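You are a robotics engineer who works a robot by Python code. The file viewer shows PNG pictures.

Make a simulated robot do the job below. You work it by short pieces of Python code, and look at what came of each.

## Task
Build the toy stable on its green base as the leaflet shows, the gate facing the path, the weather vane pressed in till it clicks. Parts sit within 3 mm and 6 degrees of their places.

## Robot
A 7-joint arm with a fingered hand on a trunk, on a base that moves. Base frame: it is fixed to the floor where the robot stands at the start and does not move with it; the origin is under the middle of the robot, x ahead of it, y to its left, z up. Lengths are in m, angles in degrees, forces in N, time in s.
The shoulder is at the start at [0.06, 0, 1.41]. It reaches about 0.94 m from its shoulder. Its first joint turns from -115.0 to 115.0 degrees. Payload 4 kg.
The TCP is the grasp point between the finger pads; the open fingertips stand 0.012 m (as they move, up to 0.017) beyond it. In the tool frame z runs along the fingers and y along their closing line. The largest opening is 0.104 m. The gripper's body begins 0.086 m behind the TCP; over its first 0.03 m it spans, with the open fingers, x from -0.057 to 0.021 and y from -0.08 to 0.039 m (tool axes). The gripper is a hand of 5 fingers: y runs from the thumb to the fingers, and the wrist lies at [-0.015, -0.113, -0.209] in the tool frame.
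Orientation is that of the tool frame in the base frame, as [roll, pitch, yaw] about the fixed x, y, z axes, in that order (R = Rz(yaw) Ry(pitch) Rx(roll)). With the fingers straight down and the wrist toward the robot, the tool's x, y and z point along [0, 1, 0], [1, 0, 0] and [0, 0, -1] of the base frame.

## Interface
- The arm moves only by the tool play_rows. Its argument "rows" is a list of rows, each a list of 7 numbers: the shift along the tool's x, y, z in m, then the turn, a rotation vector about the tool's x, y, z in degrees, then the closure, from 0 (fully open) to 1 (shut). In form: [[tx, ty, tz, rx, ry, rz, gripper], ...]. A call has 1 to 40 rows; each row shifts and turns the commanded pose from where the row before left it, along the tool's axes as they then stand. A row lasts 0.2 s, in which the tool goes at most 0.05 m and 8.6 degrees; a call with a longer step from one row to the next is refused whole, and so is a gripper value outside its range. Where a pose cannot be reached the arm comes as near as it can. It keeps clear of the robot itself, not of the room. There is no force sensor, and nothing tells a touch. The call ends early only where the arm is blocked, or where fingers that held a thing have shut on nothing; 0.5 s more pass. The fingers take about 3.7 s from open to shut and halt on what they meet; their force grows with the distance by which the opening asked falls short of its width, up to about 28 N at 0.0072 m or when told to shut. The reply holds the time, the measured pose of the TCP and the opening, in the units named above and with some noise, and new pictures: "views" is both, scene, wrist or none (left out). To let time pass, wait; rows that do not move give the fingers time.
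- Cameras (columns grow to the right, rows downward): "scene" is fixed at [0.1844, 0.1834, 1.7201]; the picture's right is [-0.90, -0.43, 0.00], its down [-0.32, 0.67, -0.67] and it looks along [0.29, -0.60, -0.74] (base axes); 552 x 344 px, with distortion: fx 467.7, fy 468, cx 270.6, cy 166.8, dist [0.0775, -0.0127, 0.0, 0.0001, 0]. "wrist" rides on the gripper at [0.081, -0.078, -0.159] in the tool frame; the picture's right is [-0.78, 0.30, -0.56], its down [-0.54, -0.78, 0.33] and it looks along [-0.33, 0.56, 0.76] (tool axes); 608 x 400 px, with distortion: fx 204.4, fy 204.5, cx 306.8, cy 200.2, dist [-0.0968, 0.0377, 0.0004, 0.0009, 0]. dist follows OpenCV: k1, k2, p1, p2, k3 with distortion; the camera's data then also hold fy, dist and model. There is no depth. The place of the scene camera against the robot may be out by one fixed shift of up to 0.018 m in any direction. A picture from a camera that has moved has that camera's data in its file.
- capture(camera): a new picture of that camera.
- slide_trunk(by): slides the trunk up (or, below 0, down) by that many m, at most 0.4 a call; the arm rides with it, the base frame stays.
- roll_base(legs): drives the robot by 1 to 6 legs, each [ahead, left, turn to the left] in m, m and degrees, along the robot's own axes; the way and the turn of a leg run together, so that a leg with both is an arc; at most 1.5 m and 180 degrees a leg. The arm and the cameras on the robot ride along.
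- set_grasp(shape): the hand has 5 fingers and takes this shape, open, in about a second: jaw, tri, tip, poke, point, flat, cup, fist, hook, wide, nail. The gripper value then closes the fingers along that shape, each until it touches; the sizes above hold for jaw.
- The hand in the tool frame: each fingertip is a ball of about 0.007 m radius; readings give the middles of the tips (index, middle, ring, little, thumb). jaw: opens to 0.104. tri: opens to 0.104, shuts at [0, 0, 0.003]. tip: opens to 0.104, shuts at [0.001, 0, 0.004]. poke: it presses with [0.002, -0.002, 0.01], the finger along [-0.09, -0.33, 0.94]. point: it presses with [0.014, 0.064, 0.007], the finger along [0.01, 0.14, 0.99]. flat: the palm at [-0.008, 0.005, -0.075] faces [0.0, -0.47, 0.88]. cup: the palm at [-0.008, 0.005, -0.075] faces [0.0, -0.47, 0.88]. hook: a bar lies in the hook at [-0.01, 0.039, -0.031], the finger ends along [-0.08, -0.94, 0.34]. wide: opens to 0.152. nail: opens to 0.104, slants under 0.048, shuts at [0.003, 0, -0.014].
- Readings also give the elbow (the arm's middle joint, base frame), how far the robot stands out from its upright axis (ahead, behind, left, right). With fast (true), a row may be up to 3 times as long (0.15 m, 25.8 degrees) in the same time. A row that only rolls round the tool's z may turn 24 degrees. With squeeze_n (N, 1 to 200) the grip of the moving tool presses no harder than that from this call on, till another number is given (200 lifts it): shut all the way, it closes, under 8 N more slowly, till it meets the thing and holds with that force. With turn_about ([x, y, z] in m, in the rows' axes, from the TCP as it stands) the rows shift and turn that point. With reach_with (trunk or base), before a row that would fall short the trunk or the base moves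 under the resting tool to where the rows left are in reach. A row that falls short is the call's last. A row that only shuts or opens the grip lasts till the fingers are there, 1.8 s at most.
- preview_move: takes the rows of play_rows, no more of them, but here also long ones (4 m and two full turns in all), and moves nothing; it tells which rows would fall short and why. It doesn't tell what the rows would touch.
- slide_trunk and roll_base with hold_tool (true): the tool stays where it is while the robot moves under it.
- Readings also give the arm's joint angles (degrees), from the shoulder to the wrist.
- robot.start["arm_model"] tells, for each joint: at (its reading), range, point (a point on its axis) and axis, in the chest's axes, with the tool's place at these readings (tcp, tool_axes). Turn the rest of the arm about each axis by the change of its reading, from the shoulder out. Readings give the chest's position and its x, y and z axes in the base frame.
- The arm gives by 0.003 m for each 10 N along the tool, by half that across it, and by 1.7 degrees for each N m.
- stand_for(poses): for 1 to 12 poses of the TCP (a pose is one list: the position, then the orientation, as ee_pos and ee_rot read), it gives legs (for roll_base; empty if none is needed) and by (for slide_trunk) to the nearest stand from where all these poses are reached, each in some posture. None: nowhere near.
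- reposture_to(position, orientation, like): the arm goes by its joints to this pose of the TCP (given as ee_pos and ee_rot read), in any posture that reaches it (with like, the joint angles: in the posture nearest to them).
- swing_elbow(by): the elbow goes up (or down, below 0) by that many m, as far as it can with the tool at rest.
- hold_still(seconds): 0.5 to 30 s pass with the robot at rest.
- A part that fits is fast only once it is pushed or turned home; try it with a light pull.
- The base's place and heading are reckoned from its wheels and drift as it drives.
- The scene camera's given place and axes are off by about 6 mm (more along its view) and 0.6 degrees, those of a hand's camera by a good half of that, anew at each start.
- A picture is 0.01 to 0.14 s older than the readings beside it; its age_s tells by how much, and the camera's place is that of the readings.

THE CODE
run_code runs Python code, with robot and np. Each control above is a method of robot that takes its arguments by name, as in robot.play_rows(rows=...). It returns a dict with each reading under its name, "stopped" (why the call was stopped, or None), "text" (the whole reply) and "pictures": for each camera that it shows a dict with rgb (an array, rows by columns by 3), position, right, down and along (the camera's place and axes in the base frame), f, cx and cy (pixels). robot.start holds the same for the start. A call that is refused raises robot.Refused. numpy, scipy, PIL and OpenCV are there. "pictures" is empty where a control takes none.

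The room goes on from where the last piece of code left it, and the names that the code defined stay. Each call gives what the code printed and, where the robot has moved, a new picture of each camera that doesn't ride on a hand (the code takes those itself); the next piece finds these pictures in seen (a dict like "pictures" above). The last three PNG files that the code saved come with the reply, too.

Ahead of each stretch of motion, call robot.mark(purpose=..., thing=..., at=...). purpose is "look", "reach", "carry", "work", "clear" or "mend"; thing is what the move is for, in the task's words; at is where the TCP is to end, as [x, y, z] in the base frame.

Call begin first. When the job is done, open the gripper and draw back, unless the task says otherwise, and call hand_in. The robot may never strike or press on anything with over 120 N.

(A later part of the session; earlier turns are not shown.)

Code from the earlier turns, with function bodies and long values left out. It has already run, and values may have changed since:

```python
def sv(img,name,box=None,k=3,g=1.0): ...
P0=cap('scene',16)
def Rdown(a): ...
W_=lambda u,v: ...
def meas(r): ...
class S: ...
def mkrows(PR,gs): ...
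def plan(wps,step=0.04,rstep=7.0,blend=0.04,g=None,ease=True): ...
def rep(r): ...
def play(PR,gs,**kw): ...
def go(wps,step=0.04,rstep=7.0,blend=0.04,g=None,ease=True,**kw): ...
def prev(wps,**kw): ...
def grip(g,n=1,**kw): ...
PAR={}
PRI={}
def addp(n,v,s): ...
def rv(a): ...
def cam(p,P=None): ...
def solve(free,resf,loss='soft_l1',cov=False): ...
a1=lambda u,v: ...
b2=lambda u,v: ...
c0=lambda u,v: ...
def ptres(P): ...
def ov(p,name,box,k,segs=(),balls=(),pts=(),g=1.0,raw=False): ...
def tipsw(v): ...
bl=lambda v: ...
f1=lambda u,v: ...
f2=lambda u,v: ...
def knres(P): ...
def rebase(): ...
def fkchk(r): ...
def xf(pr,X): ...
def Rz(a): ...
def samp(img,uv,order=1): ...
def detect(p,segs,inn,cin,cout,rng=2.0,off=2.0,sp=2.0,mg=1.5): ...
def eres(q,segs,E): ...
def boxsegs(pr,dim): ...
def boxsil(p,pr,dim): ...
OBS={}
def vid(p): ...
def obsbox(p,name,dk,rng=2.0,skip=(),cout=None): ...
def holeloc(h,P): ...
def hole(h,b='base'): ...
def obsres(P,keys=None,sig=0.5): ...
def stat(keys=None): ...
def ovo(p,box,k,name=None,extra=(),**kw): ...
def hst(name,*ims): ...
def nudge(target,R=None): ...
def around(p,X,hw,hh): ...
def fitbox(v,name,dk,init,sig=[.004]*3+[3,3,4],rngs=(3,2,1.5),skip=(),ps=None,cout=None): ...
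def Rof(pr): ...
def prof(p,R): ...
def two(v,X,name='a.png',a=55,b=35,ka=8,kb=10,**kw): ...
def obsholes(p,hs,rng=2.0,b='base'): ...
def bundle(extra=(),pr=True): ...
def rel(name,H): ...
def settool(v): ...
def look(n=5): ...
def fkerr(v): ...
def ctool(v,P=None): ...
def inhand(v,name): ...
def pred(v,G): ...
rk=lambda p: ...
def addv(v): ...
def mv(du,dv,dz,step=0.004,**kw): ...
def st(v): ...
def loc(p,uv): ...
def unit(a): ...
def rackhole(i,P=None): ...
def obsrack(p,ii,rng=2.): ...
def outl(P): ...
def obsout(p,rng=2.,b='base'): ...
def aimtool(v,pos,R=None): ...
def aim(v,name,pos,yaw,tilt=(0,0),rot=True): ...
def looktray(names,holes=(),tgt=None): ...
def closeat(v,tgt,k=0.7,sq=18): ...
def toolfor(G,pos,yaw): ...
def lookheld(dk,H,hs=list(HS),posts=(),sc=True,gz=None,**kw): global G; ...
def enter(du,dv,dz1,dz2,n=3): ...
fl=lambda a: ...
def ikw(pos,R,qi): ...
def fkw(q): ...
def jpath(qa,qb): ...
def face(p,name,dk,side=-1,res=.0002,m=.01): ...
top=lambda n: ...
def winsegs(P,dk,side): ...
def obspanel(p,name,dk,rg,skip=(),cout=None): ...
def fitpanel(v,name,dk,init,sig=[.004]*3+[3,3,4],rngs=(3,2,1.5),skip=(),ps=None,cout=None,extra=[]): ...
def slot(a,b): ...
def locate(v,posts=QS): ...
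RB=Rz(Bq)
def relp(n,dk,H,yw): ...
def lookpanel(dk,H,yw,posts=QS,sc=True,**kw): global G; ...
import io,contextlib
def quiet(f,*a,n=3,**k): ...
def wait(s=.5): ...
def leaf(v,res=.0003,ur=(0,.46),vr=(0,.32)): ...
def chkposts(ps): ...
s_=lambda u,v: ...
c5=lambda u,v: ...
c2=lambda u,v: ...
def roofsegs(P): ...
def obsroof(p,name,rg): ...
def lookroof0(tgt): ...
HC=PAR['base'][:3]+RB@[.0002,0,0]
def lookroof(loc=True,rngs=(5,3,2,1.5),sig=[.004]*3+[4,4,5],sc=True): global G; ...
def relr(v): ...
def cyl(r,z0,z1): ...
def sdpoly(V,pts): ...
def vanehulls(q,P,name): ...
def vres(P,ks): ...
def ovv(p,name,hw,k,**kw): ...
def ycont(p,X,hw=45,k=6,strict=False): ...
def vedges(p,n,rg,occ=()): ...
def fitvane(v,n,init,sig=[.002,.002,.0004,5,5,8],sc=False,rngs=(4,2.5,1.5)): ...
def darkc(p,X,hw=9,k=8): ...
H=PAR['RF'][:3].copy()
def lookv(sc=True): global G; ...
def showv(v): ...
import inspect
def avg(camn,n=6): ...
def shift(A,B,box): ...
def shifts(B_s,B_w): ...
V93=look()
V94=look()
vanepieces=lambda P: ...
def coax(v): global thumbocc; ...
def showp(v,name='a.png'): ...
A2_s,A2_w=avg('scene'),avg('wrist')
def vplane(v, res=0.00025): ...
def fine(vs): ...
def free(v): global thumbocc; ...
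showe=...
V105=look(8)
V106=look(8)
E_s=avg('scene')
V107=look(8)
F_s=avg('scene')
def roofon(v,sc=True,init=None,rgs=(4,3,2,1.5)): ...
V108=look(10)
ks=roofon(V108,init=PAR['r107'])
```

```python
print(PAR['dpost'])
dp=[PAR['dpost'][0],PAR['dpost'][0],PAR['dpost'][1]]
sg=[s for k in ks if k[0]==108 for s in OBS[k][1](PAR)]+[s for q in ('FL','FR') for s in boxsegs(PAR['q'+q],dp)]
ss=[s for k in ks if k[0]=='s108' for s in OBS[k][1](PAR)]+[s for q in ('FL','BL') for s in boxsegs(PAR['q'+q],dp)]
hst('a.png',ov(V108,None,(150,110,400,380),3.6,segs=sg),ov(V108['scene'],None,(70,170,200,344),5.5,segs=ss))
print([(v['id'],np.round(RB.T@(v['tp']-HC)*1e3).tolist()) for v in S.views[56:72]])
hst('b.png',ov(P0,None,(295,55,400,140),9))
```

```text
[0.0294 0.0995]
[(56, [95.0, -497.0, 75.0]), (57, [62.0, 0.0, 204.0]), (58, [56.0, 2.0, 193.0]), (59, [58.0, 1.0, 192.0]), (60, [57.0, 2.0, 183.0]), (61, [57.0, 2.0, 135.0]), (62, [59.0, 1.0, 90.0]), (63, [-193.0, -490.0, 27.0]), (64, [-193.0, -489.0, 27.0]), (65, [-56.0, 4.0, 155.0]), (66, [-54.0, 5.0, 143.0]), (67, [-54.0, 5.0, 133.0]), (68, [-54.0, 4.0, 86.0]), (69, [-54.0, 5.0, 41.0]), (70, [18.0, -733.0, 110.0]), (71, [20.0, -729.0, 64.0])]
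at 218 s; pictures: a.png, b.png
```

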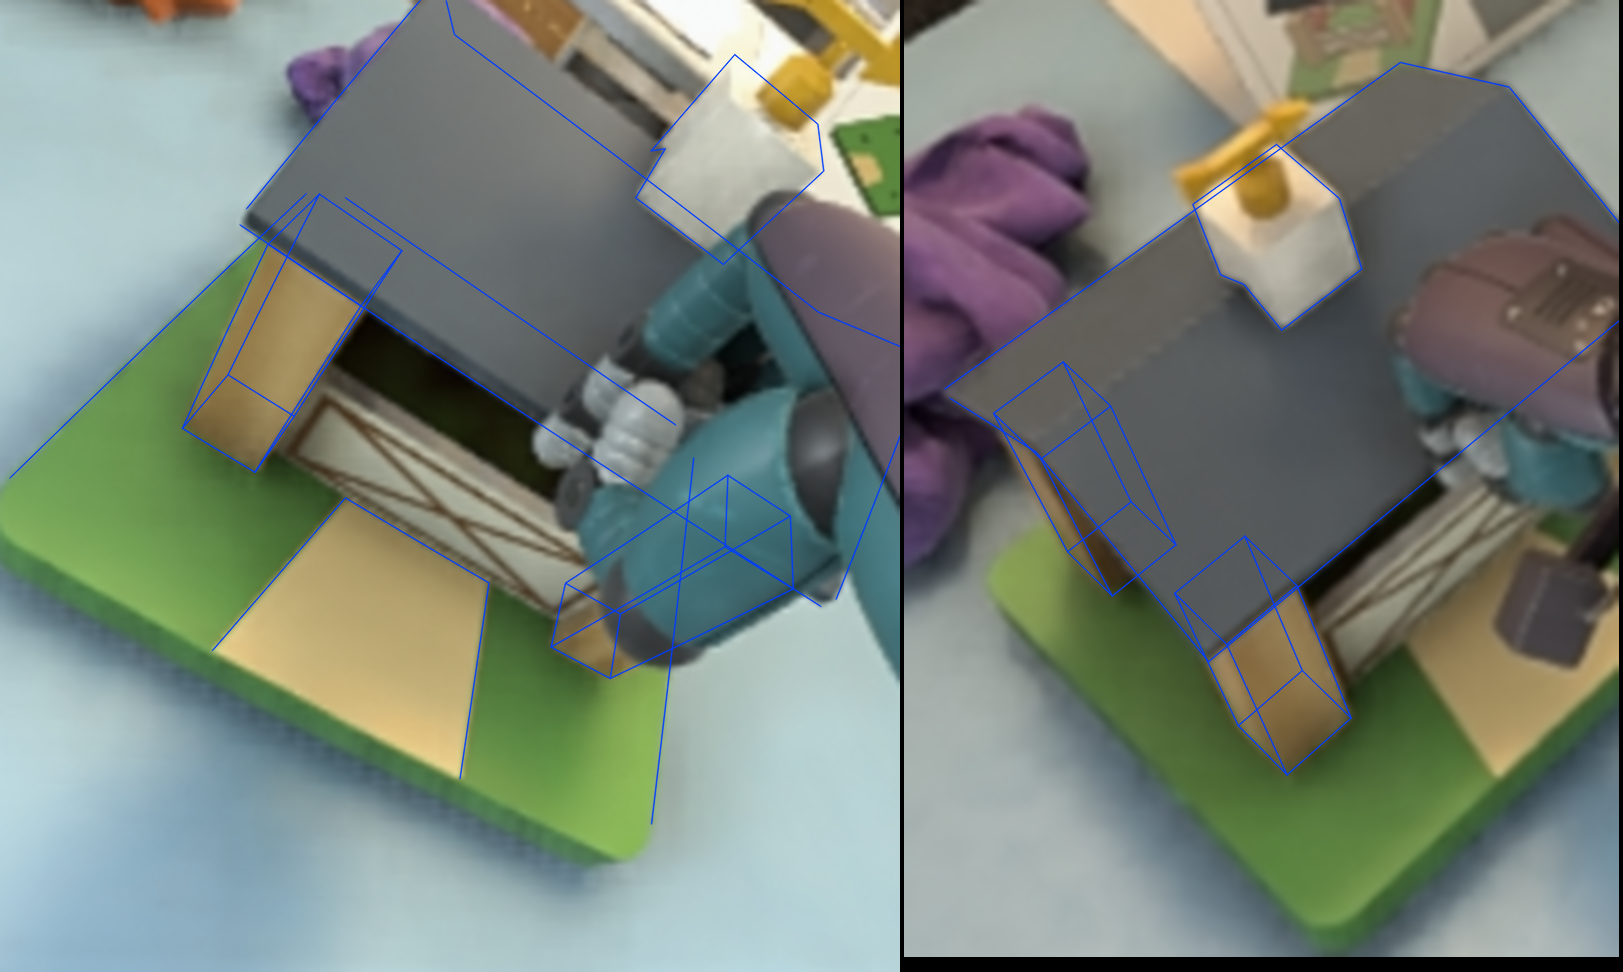

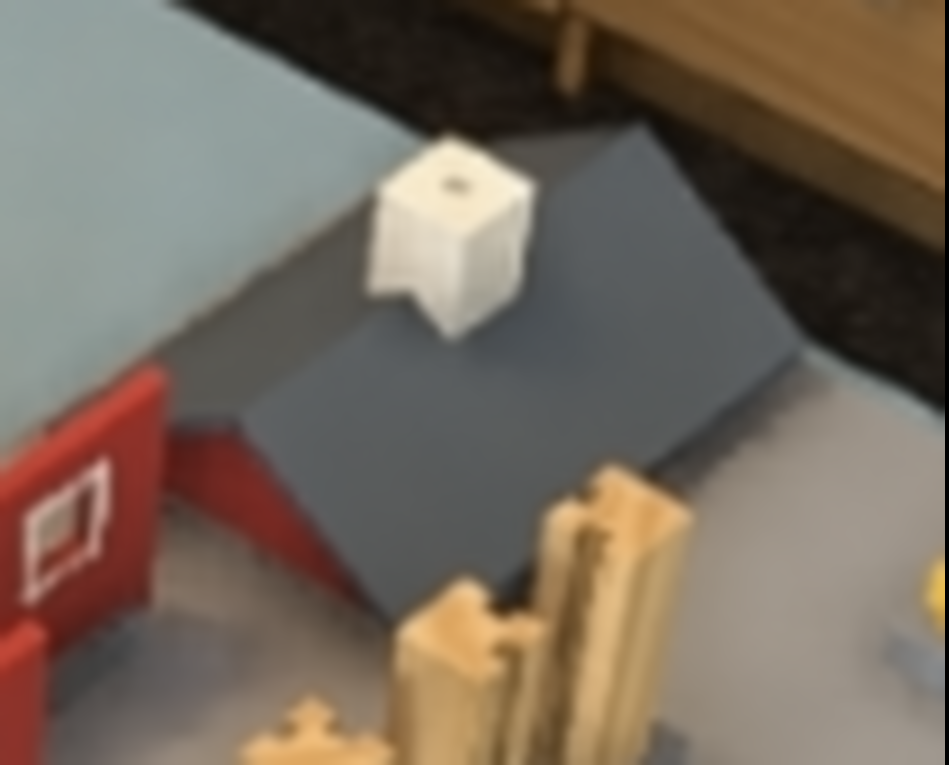

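```python
Rg=V93['cR']; HN=PAR['r108'][:3].copy()
offg=RB@np.array([1.2+3.8,-1.6-1.2,1.8])*1e-3
robot.mark(purpose='mend',thing='roof',at=(HN+offg+[0,0,.0136]).tolist())
pa=S.p+RB@np.array([-14,0,0])*1e-3; pb=pa+[0,0,.10]; pc=HN+offg+RB@np.array([-.02,0,.085])
r=robot.preview_move(rows=mkrows(*plan([(pa,None),(pb,None),(pc,Rg)],step=.025,blend=.03))); print(r['text'][:60])
PR,gs=plan([(pa,None),(pb,None),(pc,Rg)],step=.025,blend=.03)
PR=[(S.p+RB@np.array([-4,0,0])*1e-3,S.R)]+PR; play(PR,[S.g]*len(PR))
r=robot.set_grasp(shape='tri'); S.g=0; S.r=r; print(r['fingertips'],r['stopped'])
V109=look(8); roofon(V109,init=PAR['r108']); coax(V109); free(V109); sv(V109,'a.png',(120,140,420,400),k=4)
```

```text
every row is in reach
fingertips at the last pose, as now be
t 221.3 pos [ 0.6456 -0.1908  1.0785] err mm [-3.9  3.1 -2.5] rot err [ 0.06 -0.4  -0.02] w 0.0 stop None q [-29.7, 48.5, -61.0, 100.2, -112.2, -23.1, 153.1] elb [0.2246, -0.074, 1.45]
[[0.0083, 0.0533, 0.004], [-0.01, 0.0524, 0.0051], [-0.0256, -0.0076, -0.0555], [-0.0371, -0.0081, -0.0618], [0.0003, -0.0564, 0.0018]] None
view 109 tp [ 0.6454 -0.1909  1.0781] err [-4.   3.  -2.8]
109 rel mm (u,v,z) [ -0.6  -1.  190.2] tilt [0.03 0.06] dyaw -0.04
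     sd [0.36 0.26 0.51] underside [-0.7 -0.9 92.9] tool rel base [-16.3  -2.2 275.3] tool rel roof [-15.7  -1.2  85. ]
vane rel mm (u,v,z) [-0.1 -0.1  0.3] tilt [0.18 0.02] dyaw -0.8
ball rel roof [36.6 12.8 83.5]
vane free rel mm (u,v,z) [-0.2 -0.1  0.3] tilt [0.23 0.21] dyaw -0.74
at 222 s; pictures: scene, b.png, a.png
```

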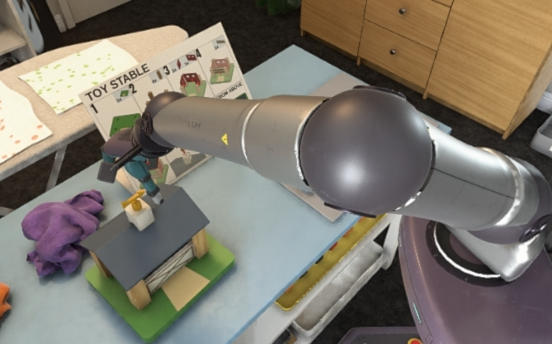

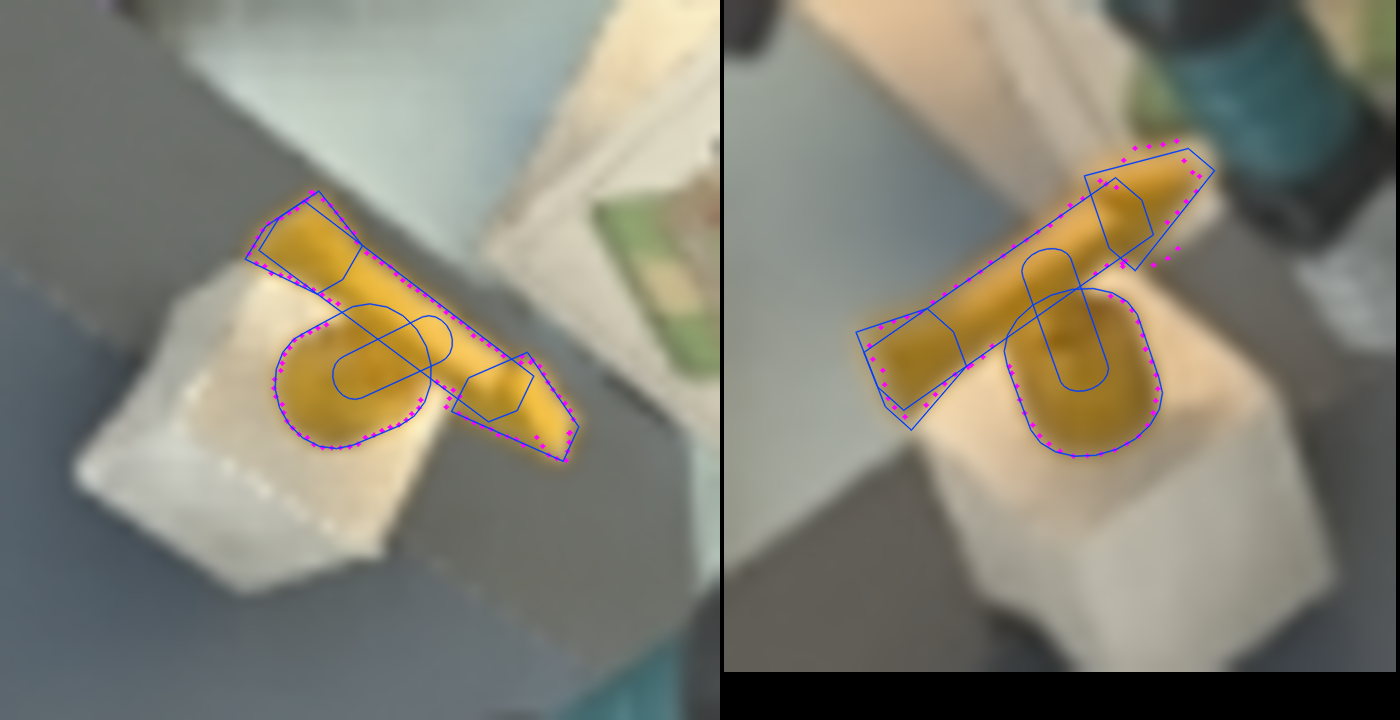

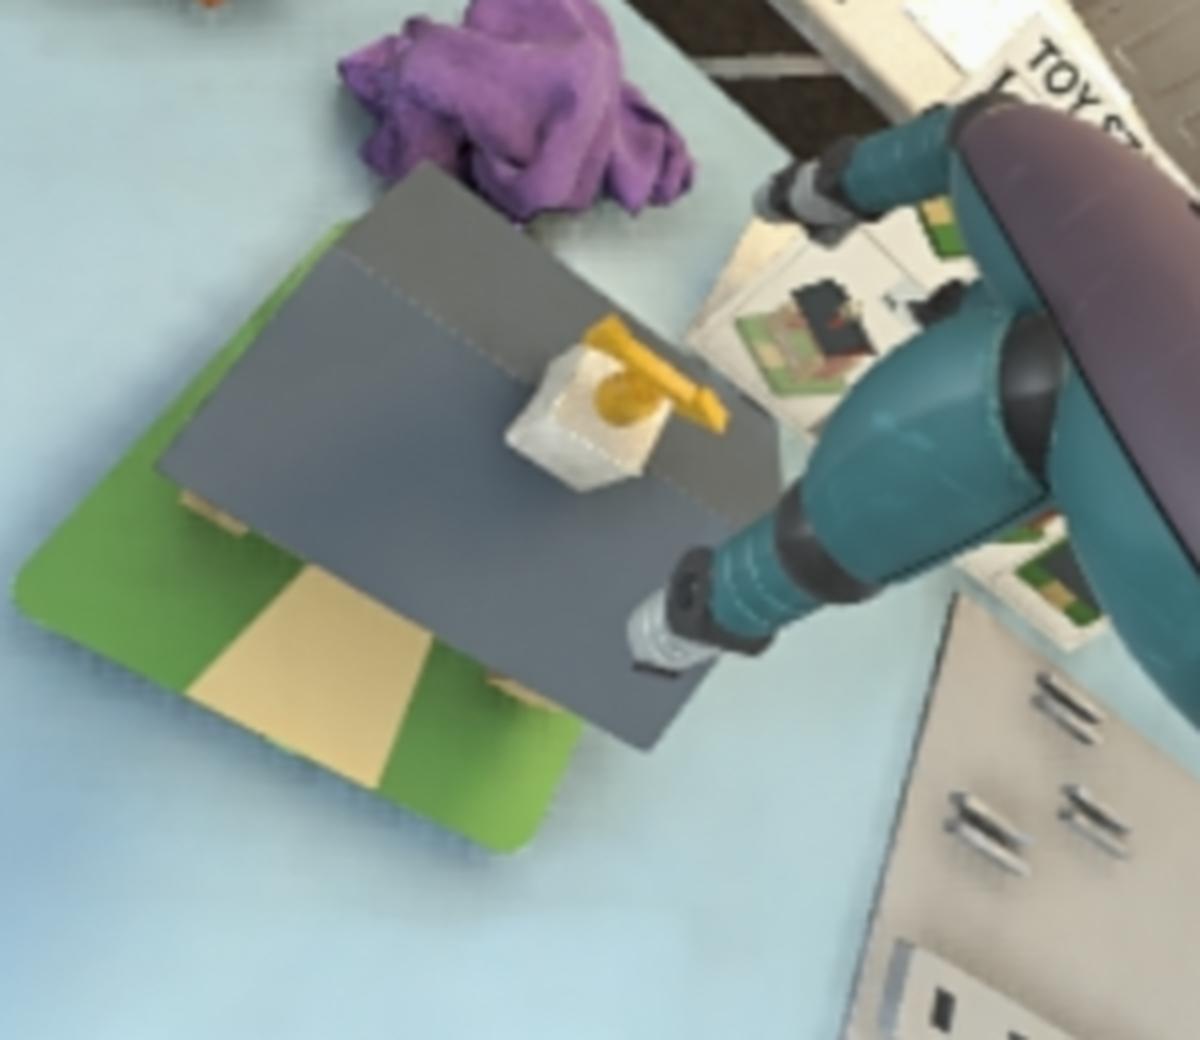

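```python
HN=PAR['r109'][:3].copy()
tgt=HN+RB@np.array([1.2,-1.6,14.0])*1e-3
d=tgt-ctool(V109)[0]; print(RB.T@d*1e3)
robot.mark(purpose='reach',thing='weather vane',at=(S.p+d).tolist())
go([(S.p+d+[0,0,.05],None),(S.p+d+[0,0,.007],None)],step=.013,blend=.015,g=.55)
V110=look(8); roofon(V110,init=PAR['r109']); print(V110['tips'][[0,1,4]].tolist())
hst('a.png',ov(V110,None,(252,195,336,278),9),ov(V110['scene'],None,around(P0,H,24,26),14))
```

```text
[ 16.8575  -0.4365 -71.041 ]
t 224.2 pos [ 0.6648 -0.1975  1.0173] err mm [-0.7  1.6  0.4] rot err [ 0.09 -0.2  -0.02] w 0.0445 stop None q [-20.7, 52.8, -49.7, 97.8, -100.8, -16.2, 141.5] elb [0.2655, -0.0831, 1.43]
view 110 tp [ 0.6617 -0.1975  1.0181] err [-3.8  1.6  1.1]
110 rel mm (u,v,z) [ -0.9  -0.8 190.2] tilt [-0.11 -0.13] dyaw -0.18
     sd [0.35 0.26 0.48] underside [-0.7 -1.  92.9] tool rel base [  1.4  -3.8 214.3] tool rel roof [ 2.3 -3.  24.2]
[[0.0081, 0.0298, 0.0043], [-0.0092, 0.0303, 0.005], [0.0002, -0.0312, 0.0034]]
at 224 s; pictures: scene, a.png
```

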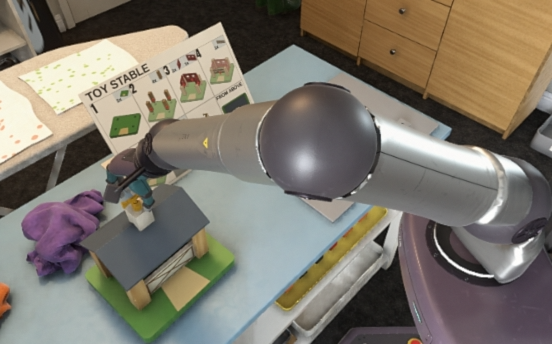

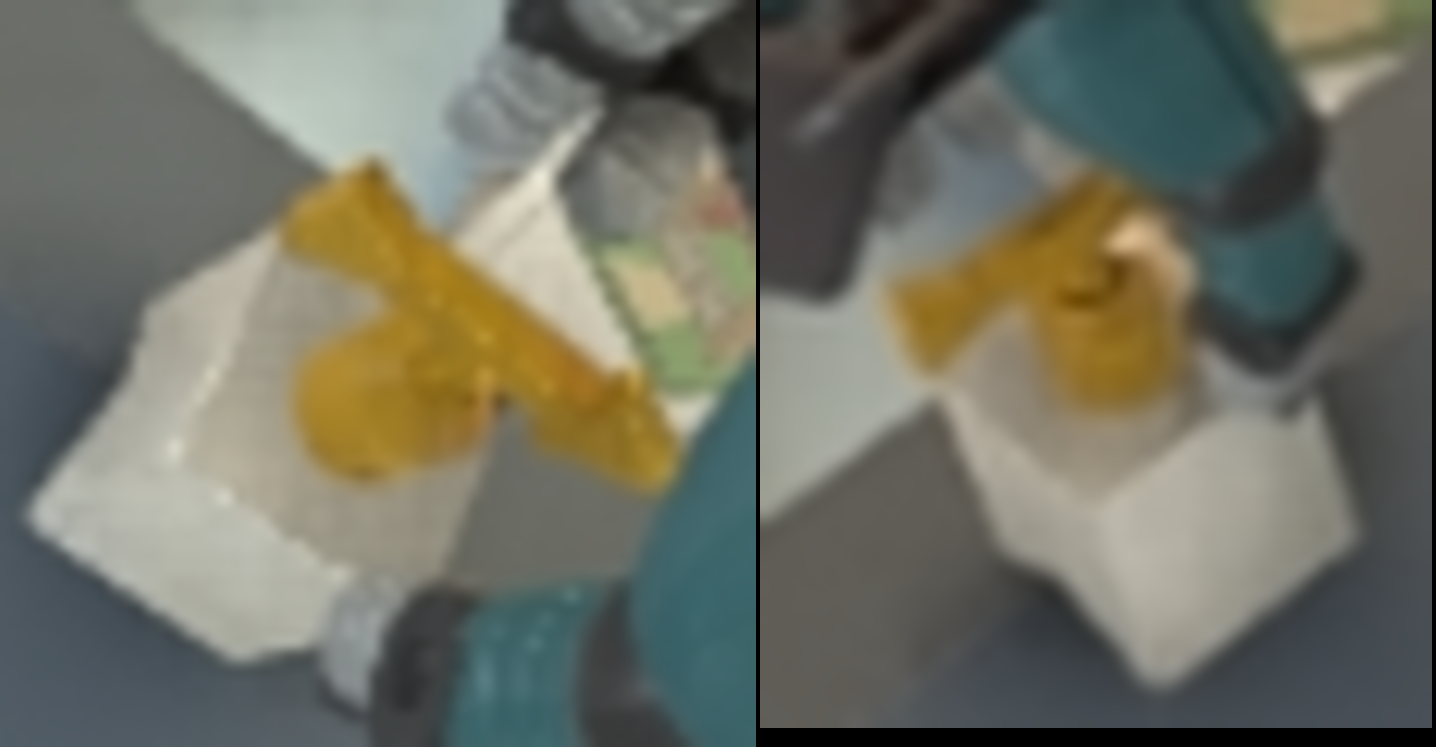

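```python
mv(-1.1,1.6,-9.5,step=.0035,g=.68)
V111=look(8); roofon(V111,init=PAR['r109']); print(V111['tips'][[0,1,4]].tolist())
hst('a.png',ov(V111,None,(252,195,336,278),9),ov(V111['scene'],None,around(P0,H,24,26),14))
```

```text
t 225.2 pos [ 0.6611 -0.1966  1.0065] err mm [-3.8  0.6 -0.9] rot err [ 0.09 -0.2  -0.02] w 0.0311 stop None q [-19.2, 52.7, -46.8, 98.0, -99.4, -13.9, 139.4] elb [0.2703, -0.0894, 1.432]
view 111 tp [ 0.6618 -0.1963  1.007 ] err [-3.1  0.9 -0.4]
111 rel mm (u,v,z) [ -0.6  -0.9 189.7] tilt [-0.23 -0.27] dyaw -0.1
     sd [0.34 0.25 0.47] underside [-0.1 -1.3 92.4] tool rel base [  0.4  -2.7 203.8] tool rel roof [ 0.9 -1.8 14.1]
[[0.0084, 0.0237, 0.0057], [-0.0092, 0.0236, 0.0038], [0.0, -0.0258, 0.004]]
at 225 s; pictures: scene, a.png
```

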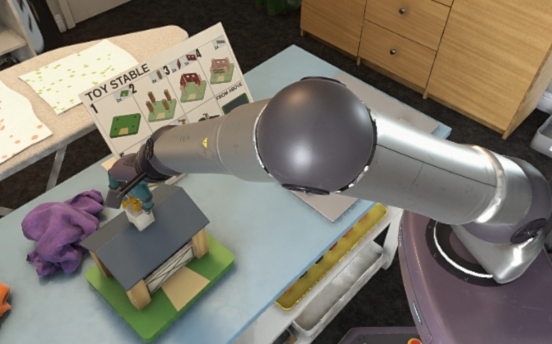

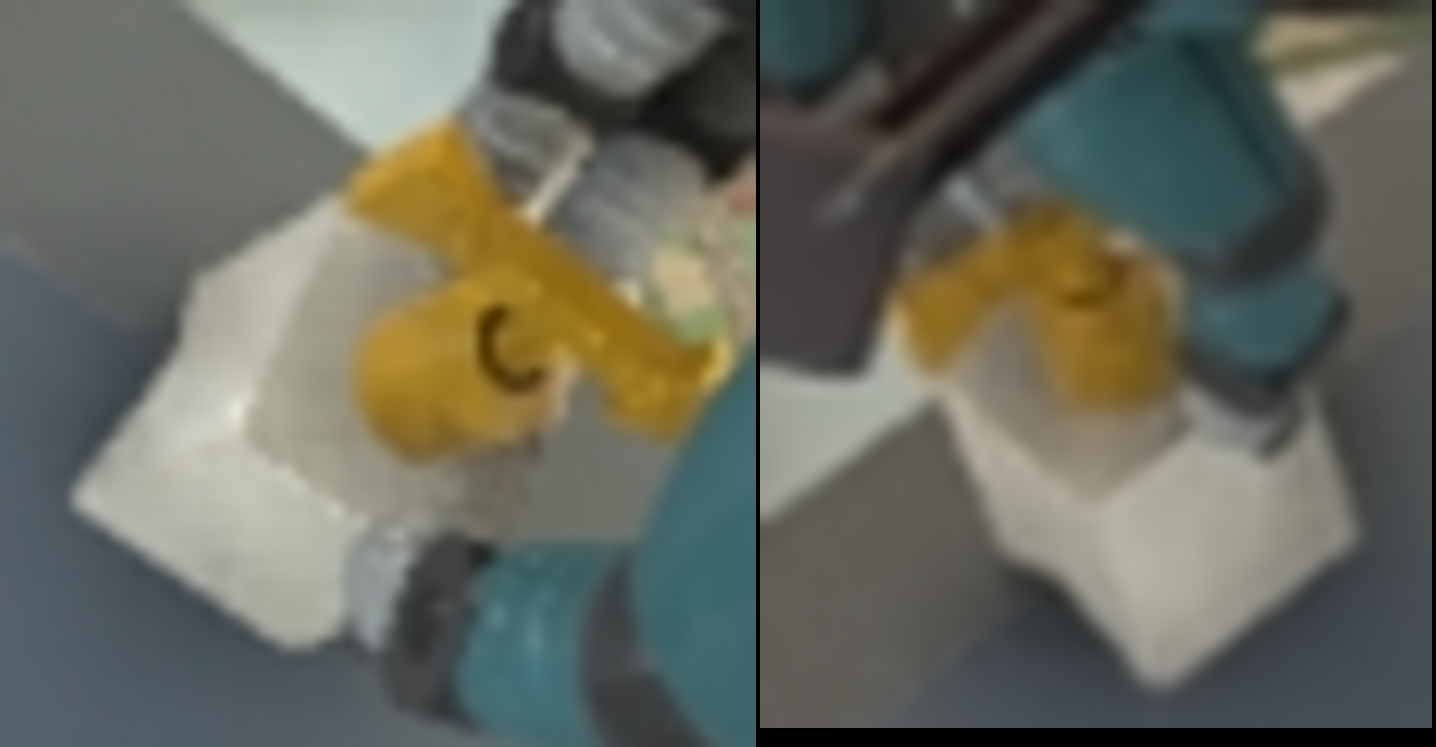

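```python
grip(1.0,2,squeeze_n=6)
def coaxg(v):
    r='r%d'%v['id']; n='c%d'%v['id']
    with contextlib.redirect_stdout(io.StringIO()): fitvane(v,n,np.r_[PAR[r][:3]+[0,0,.001],PAR[r][3:]],sig=[.0001,.0001,.01,.2,.2,8])
    print('vane',end=' '); rel(n,PAR[r][:3]); print(v['tips'][[0,1,4]].tolist())
    hst('a.png',ov(v,None,(252,195,336,278),9),ov(v['scene'],None,around(P0,H,24,26),14))
coaxg(V111)
V112=look(8); roofon(V112,init=PAR['r109']); coaxg(V112)
```

```text
t 227.0 pos [ 0.661  -0.1964  1.0062] err mm [-3.9  0.8 -1.2] rot err [ 0.11 -0.1  -0.02] w 0.0096 stop None q [-19.2, 52.7, -46.7, 98.0, -99.3, -13.9, 139.3] elb [0.269, -0.0884, 1.4315]
vane rel mm (u,v,z) [-0.1 -0.2  0.8] tilt [ 0.06 -0.37] dyaw -0.64
[[0.0084, 0.0237, 0.0057], [-0.0092, 0.0236, 0.0038], [0.0, -0.0258, 0.004]]
view 112 tp [ 0.6618 -0.1961  1.0067] err [-3.1  1.1 -0.8]
112 rel mm (u,v,z) [ -1.4  -0.9 189.7] tilt [-0.23 -0.32] dyaw -0.24
     sd [0.34 0.25 0.47] underside [-0.9 -1.3 92.4] tool rel base [ -0.1  -2.6 203.4] tool rel roof [ 1.4 -1.7 13.7]
vane rel mm (u,v,z) [-0.  -0.1  1. ] tilt [ 0.21 -0.25] dyaw -1.35
[[0.0088, 0.0124, 0.0038], [-0.0095, 0.0107, 0.0041], [0.0001, -0.0154, 0.0037]]
at 227 s; pictures: scene, a.png
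```

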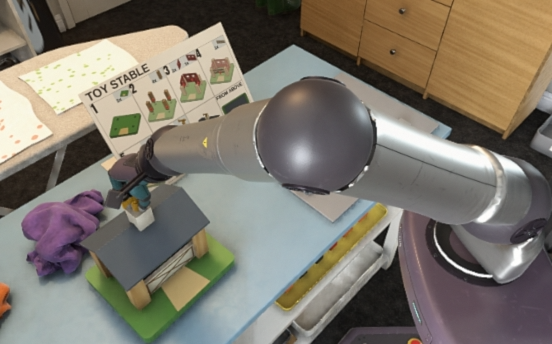

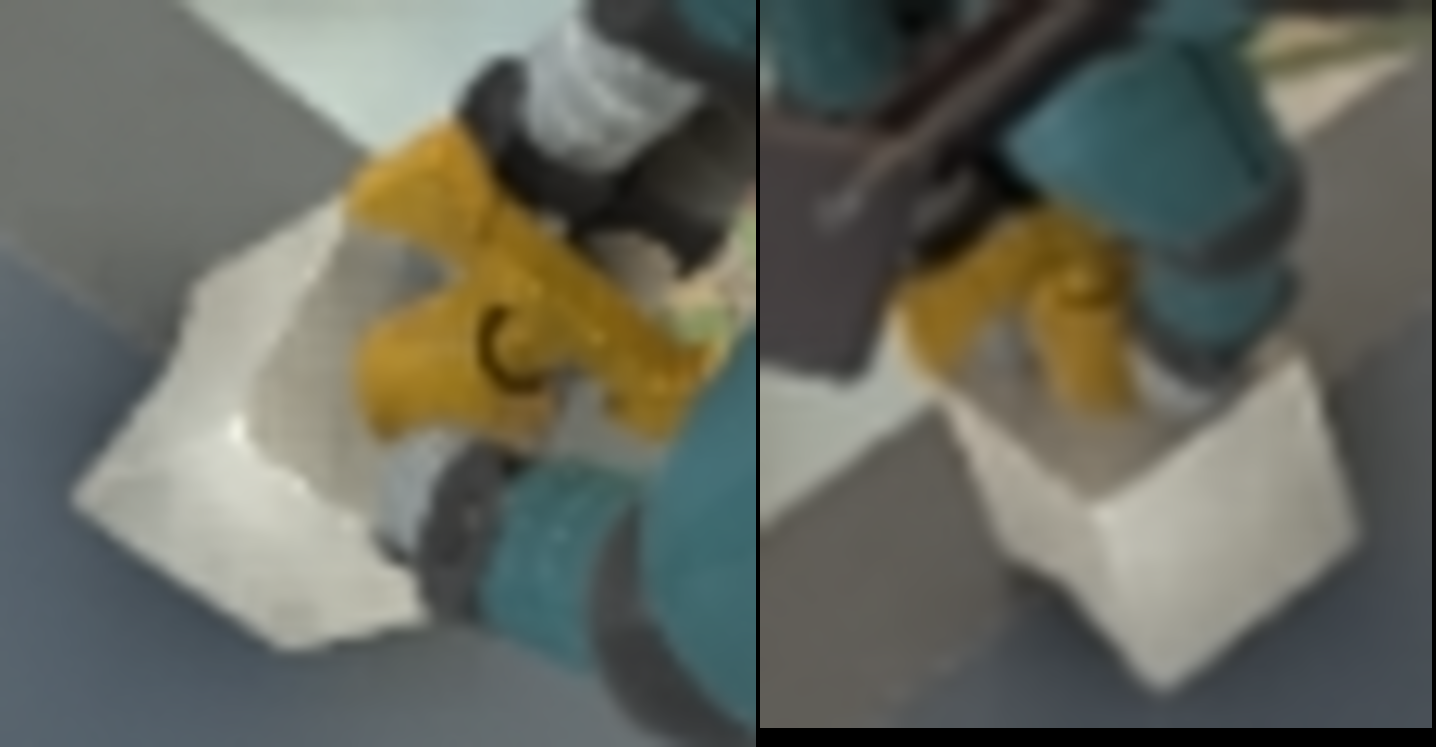

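```python
robot.mark(purpose='work',thing='weather vane',at=(S.p+[0,0,.0035]).tolist())
mv(0.6,0.6,3.5,step=.0012)
V113=look(8); roofon(V113,init=PAR['r109']); coaxg(V113)
```

```text
t 228.1 pos [ 0.6634 -0.1953  1.0085] err mm [-2.3  1.5 -2.4] rot err [ 0.11 -0.1  -0.02] w 0.0098 stop None q [-19.8, 52.9, -47.7, 97.6, -100.3, -14.6, 140.8] elb [0.2705, -0.0862, 1.4314]
view 113 tp [ 0.664  -0.1955  1.0091] err [-1.7  1.4 -1.8]
113 rel mm (u,v,z) [  0.1   0.2 191.8] tilt [-0.07  0.23] dyaw 0.83
     sd [0.33 0.25 0.48] underside [-0.3  0.  94.5] tool rel base [  1.4  -1.3 205.6] tool rel roof [ 1.4 -1.5 13.8]
vane rel mm (u,v,z) [-0.  -0.1  0.6] tilt [0.24 0.24] dyaw -0.13
[[0.0088, 0.0124, 0.0038], [-0.0095, 0.0107, 0.0041], [0.0001, -0.0154, 0.0037]]
at 228 s; pictures: scene, a.png
```

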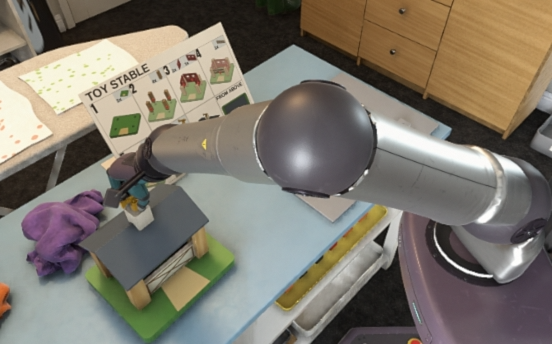

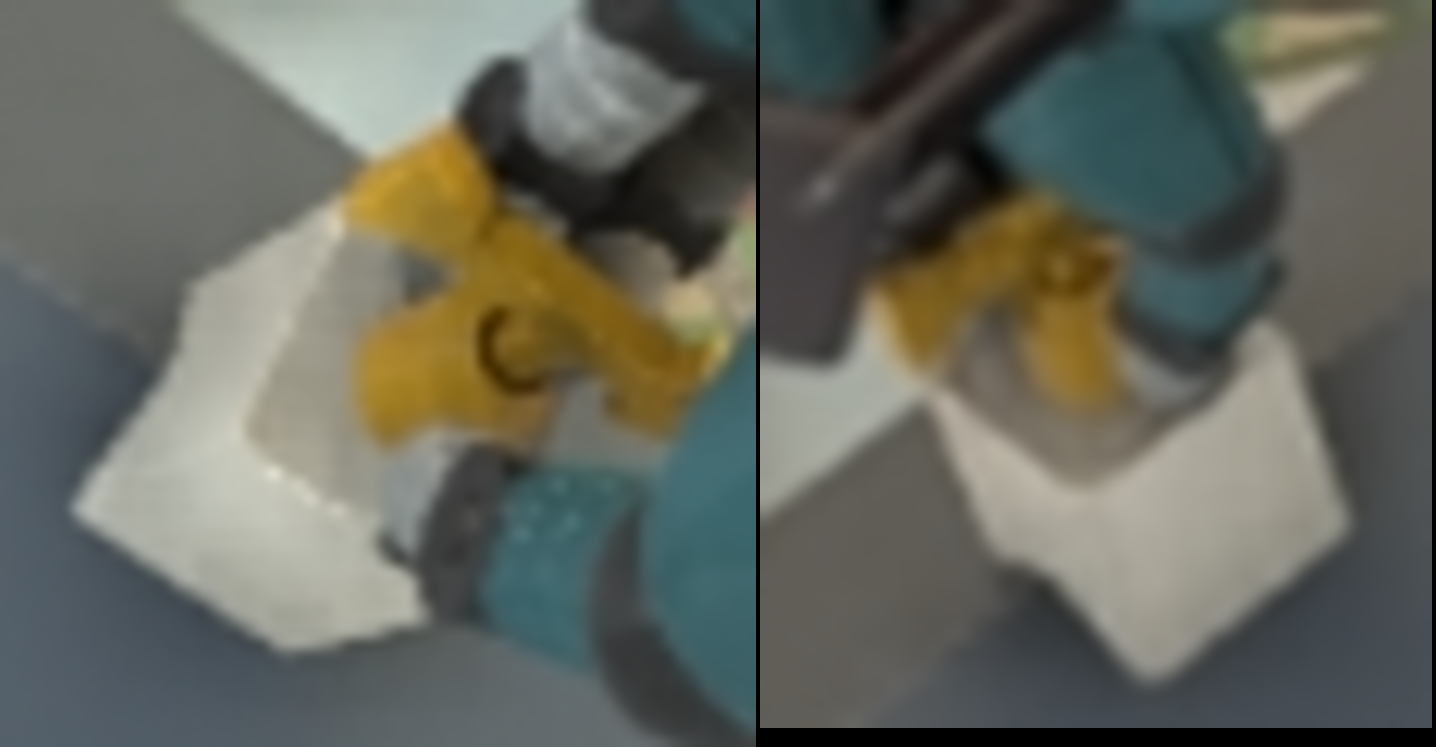

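```python
robot.mark(purpose='work',thing='weather vane',at=(S.p+[0,0,-.0038]).tolist())
mv(0,0,-3.8,step=.0013)
V114=look(8); roofon(V114,init=PAR['r109']); coaxg(V114)
```

```text
t 229.2 pos [ 0.663  -0.1951  1.0059] err mm [-2.7  1.7 -1.2] rot err [ 0.09 -0.2  -0.02] w 0.0093 stop None q [-19.4, 53.0, -46.9, 97.7, -99.4, -14.0, 139.7] elb [0.2729, -0.0855, 1.4315]
view 114 tp [ 0.6634 -0.1941  1.0057] err [-2.3  2.7 -1.4]
114 rel mm (u,v,z) [ -1.1   0.7 190. ] tilt [-0.18 -0.32] dyaw 0.55
     sd [0.34 0.26 0.48] underside [-0.5  0.4 92.7] tool rel base [  0.5  -1.  203.2] tool rel roof [ 1.6 -1.7 13.3]
vane rel mm (u,v,z) [ 0.  -0.1  0.9] tilt [ 0.18 -0.28] dyaw -0.25
[[0.0095, 0.0109, 0.0042], [-0.0087, 0.0095, 0.0032], [0.0001, -0.0154, 0.0037]]
at 229 s; pictures: scene, a.png
```

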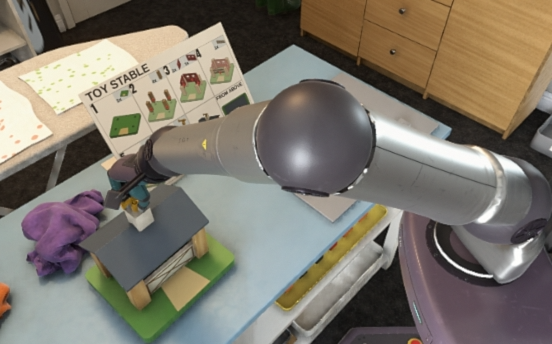

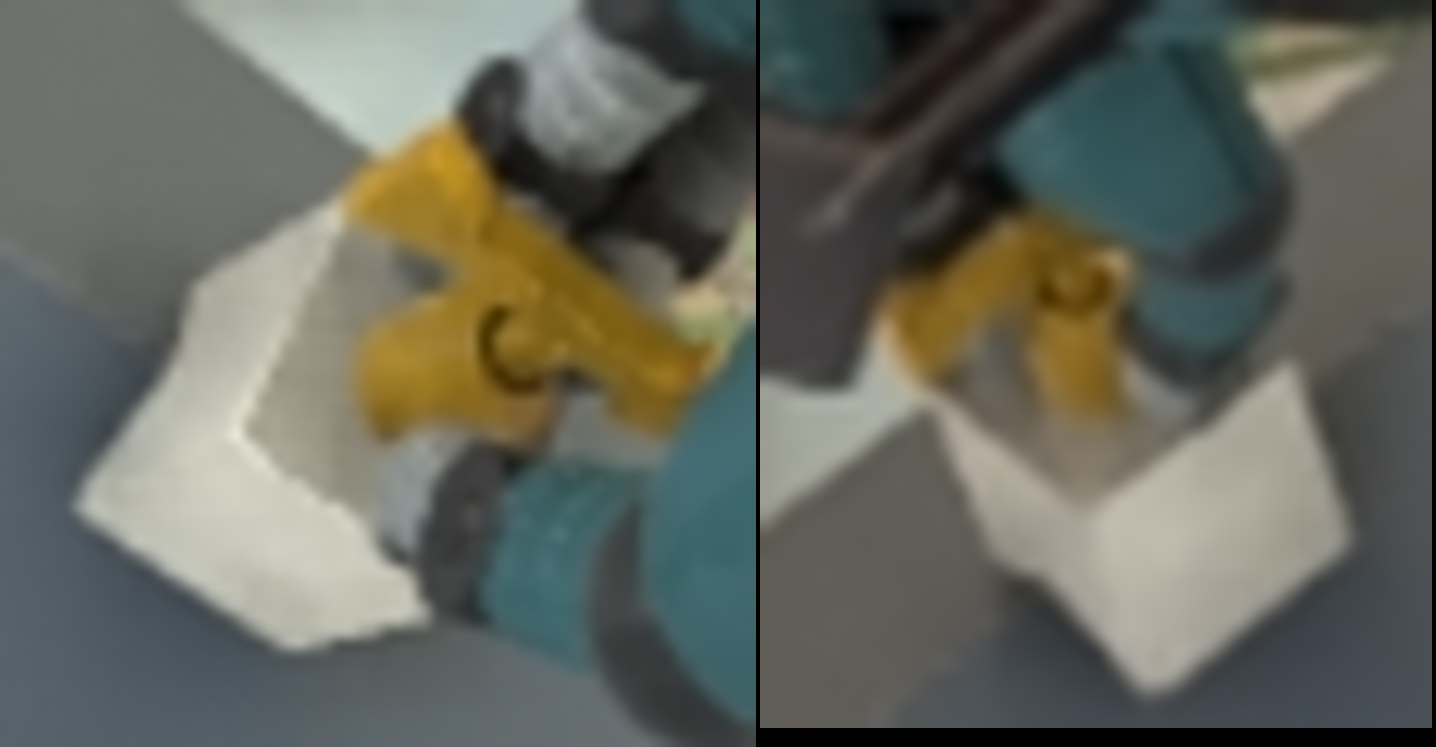

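```python
p1=S.p+[0,0,.085]; p2=S.p+RB@np.array([-.17,-.06,.095])
r=robot.preview_move(rows=mkrows(*plan([(p1,None),(p2,None)],step=.03,blend=.025))); print(r['text'][:25])
robot.mark(purpose='clear',thing='weather vane',at=p2.tolist())
grip(.5)
if S.r['fingertips'][0][1]>0.025 and S.r['fingertips'][4][1]<-0.025:
    PR,gs=plan([(p1,None),(p2,None)],step=.03,blend=.025)
    play(PR,list(np.linspace(.5,0,len(PR)+1)[1:]))
V115=look(10); PRI['v115']=(PRI['v115'][0],np.array([.002]*3+[.2]*3))
ks=roofon(V115,init=PAR['r114']); coax(V115); free(V115)
sg=[s for q in ('FL','FR') for s in boxsegs(PAR['q'+q],dp)]
ss=[s for q in ('FL','BL','FR') for s in boxsegs(PAR['q'+q],dp)]
hst('a.png',ov(V115,None,(150,110,330,275),5,segs=sg),ov(V115['scene'],None,(70,170,245,344),4.7,segs=ss))
G_s=avg('scene',8)
hst('c.png',ov(dict(P0,rgb=G_s),None,(70,170,245,344),4),ov(dict(P0,rgb=128+3*(G_s-V94['scene']['rgb'])),None,(70,170,245,344),4))
```

```text
every row is in reach
fin
t 230.7 pos [ 0.6624 -0.1952  1.0037] err mm [-3.3  1.6 -3.4] rot err [ 0.09 -0.2  -0.02] w 0.0525 stop None q [-19.3, 53.0, -46.8, 97.7, -99.3, -14.0, 139.6] elb [0.2729, -0.0855, 1.4315]
t 233.8 pos [ 0.4822 -0.2041  1.1004] err mm [-3.4  2.3 -1.7] rot err [ 0.09 -0.2   0.08] w 0.0973 stop None q [-60.4, 29.8, -79.5, 129.9, -116.9, -12.3, 150.6] elb [0.0887, -0.1166, 1.5224]
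view 115 tp [ 0.4819 -0.2048  1.1009] err [-3.8  1.6 -1.2]
115 rel mm (u,v,z) [ -2.3   1.  191.1] tilt [-0.25 -0.15] dyaw 0.32
     sd [0.44 0.33 0.63] underside [-2.1  0.5 93.8] tool rel base [-169.8  -60.9  298. ] tool rel roof [-167.4  -61.8  106.9]
vane rel mm (u,v,z) [ 0.  -0.1  1. ] tilt [-0.1  -0.13] dyaw -1.3
ball rel roof [-112.9  -46.9  105.6]
vane free rel mm (u,v,z) [ 0.2 -0.2  0.7] tilt [0.1  0.15] dyaw -1.14
at 243 s; pictures: scene, b.png, a.png, c.png
```

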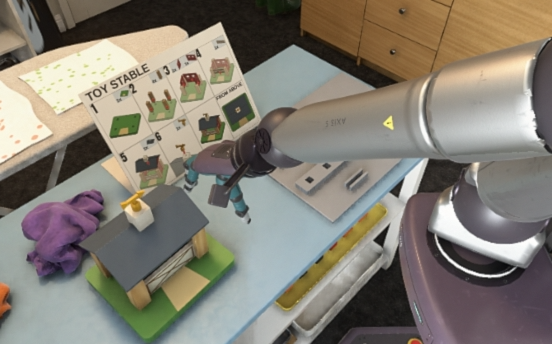

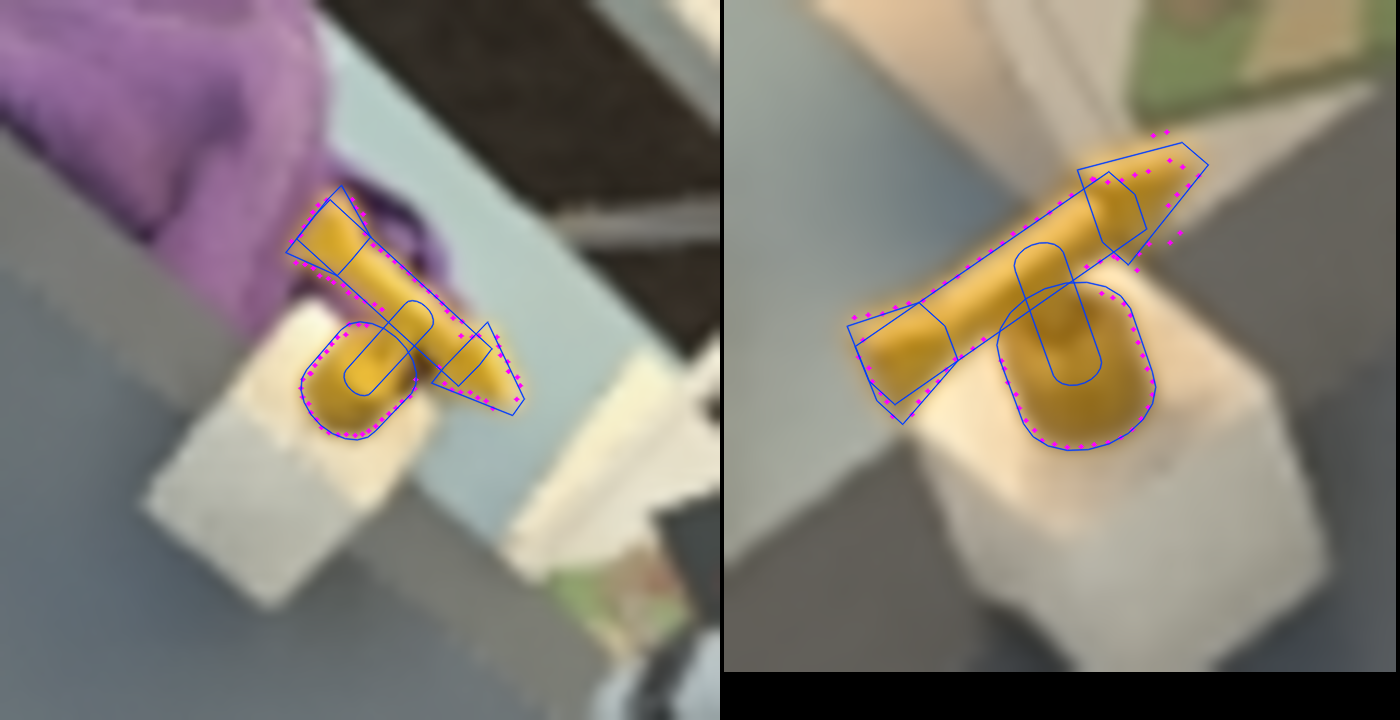

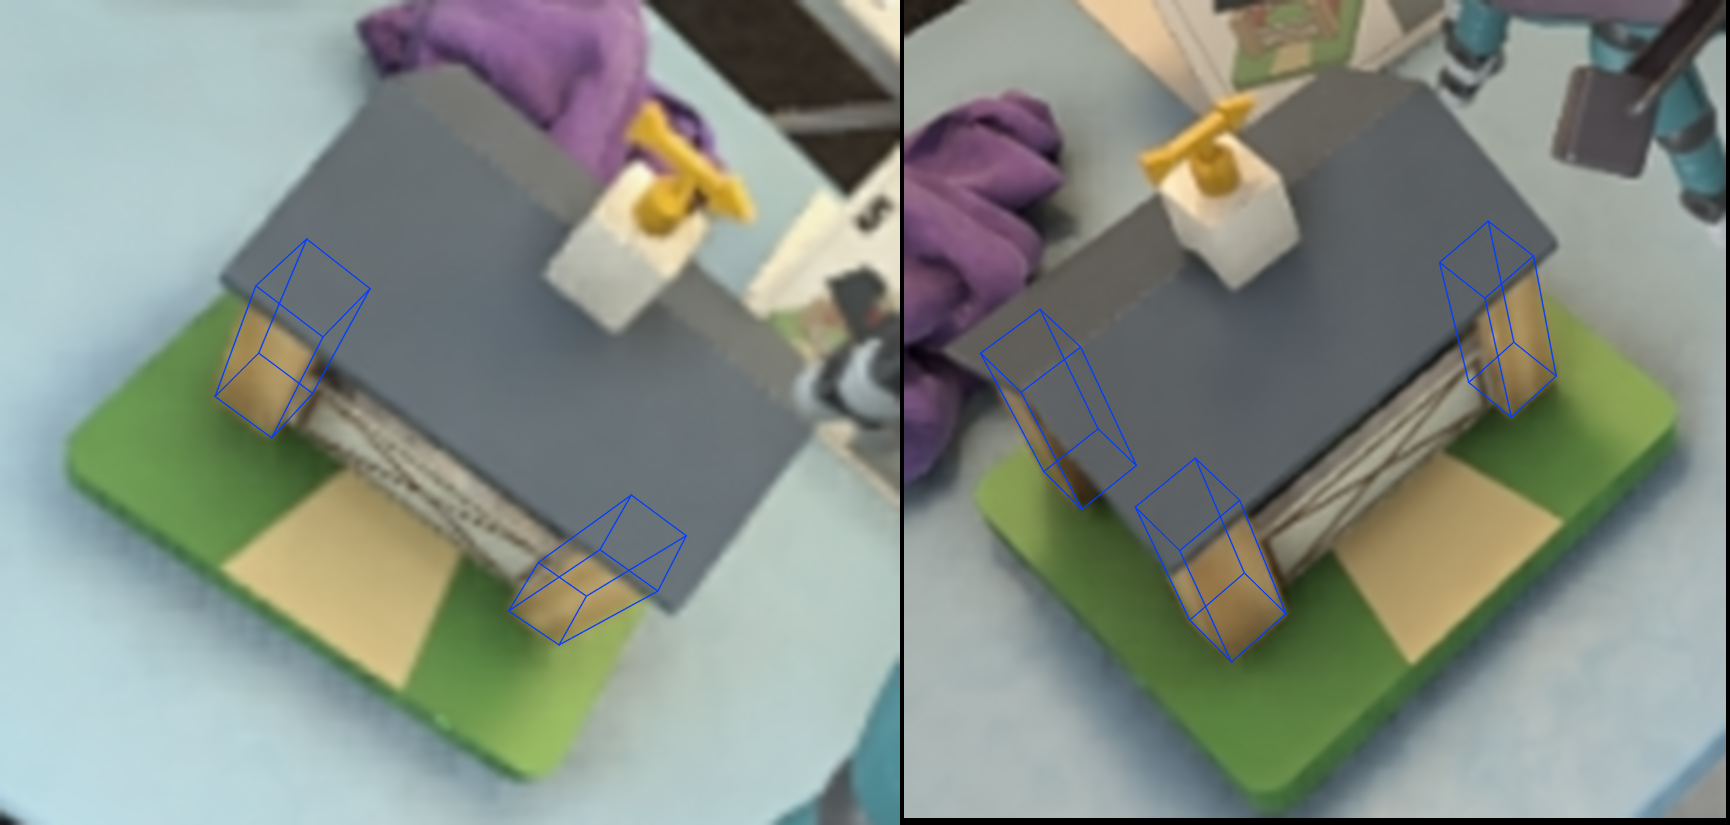

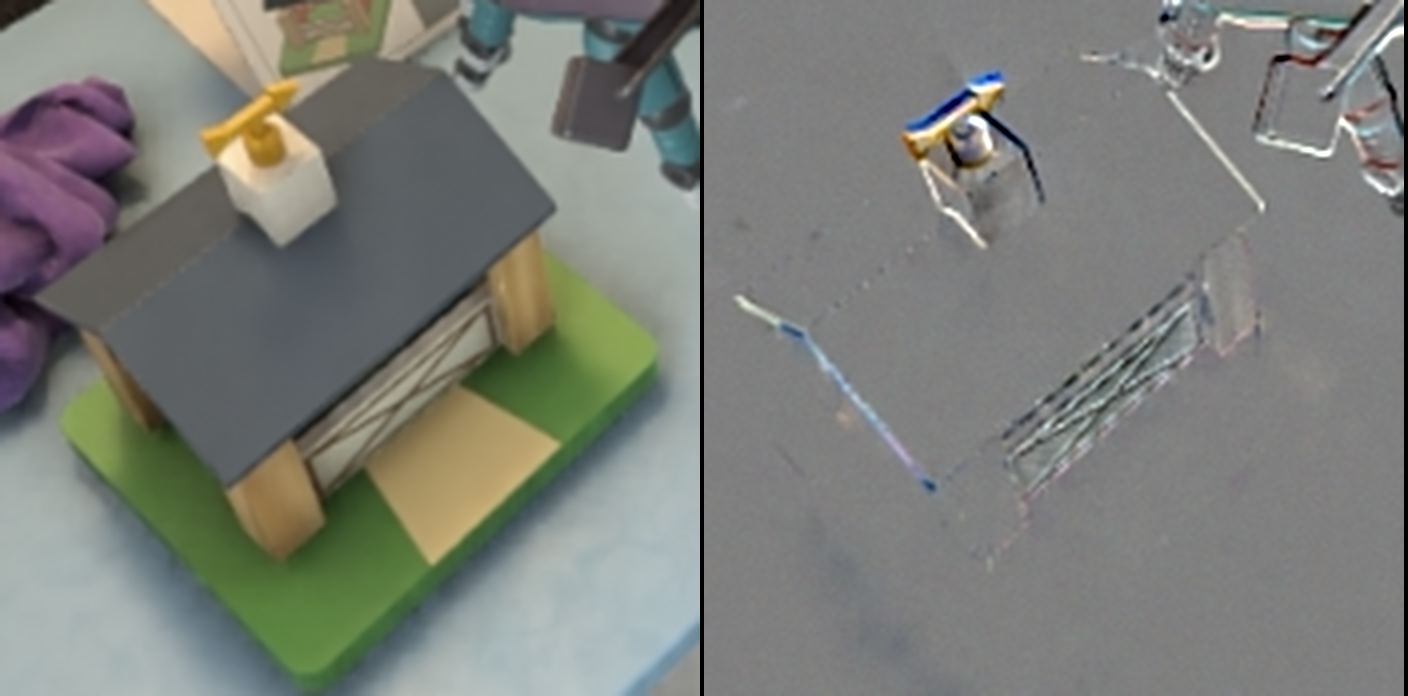

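```python
V116=look(10); PRI['v116']=(PRI['v116'][0],np.array([.002]*3+[.2]*3))
for v in (V105,V114,V115,V116):
    n='z%d'%v['id']; k='v%d'%v['id']; i0=PAR['r105' if v is V105 else 'r114'].copy(); i0[2]=HC[2]+.1891
    addp(n,i0,[.003,.003,.0001,.3,.3,2])
    for rg in (3,2,1.5):
        obsout(v,rg); ks=obsroof(v,n,rg)+obsroof(v['scene'],n,rg)+[(v['id'],'base','o')]; solve([n,k],lambda P:obsres(P,ks))
    print(v['id'],end=' '); rel(n,HC)
PAR['r116']=PAR['z116']; coax(V116)
H_s=avg('scene',8)
hst('c.png',ov(dict(P0,rgb=H_s),None,(0,0,552,344),2),ov(dict(P0,rgb=128+3*(H_s-G_s)),None,(70,170,245,344),4))
```

```text
view 116 tp [ 0.4819 -0.2048  1.1009] err [-3.8  1.6 -1.2]
105 rel mm (u,v,z) [ -2.6  -1.  189.1] tilt [-0.28 -0.16] dyaw -0.27
114 rel mm (u,v,z) [ -0.6   0.5 189.1] tilt [-0.21 -0.35] dyaw 0.53
115 rel mm (u,v,z) [ -1.1   0.4 189.1] tilt [-0.26 -0.22] dyaw 0.25
116 rel mm (u,v,z) [ -1.1   0.4 189.1] tilt [-0.25 -0.22] dyaw 0.26
vane rel mm (u,v,z) [ 0.  -0.1  1.3] tilt [-0.11 -0.13] dyaw -1.26
ball rel roof [-113.   -47.1  105.8]
at 254 s; pictures: c.png
```

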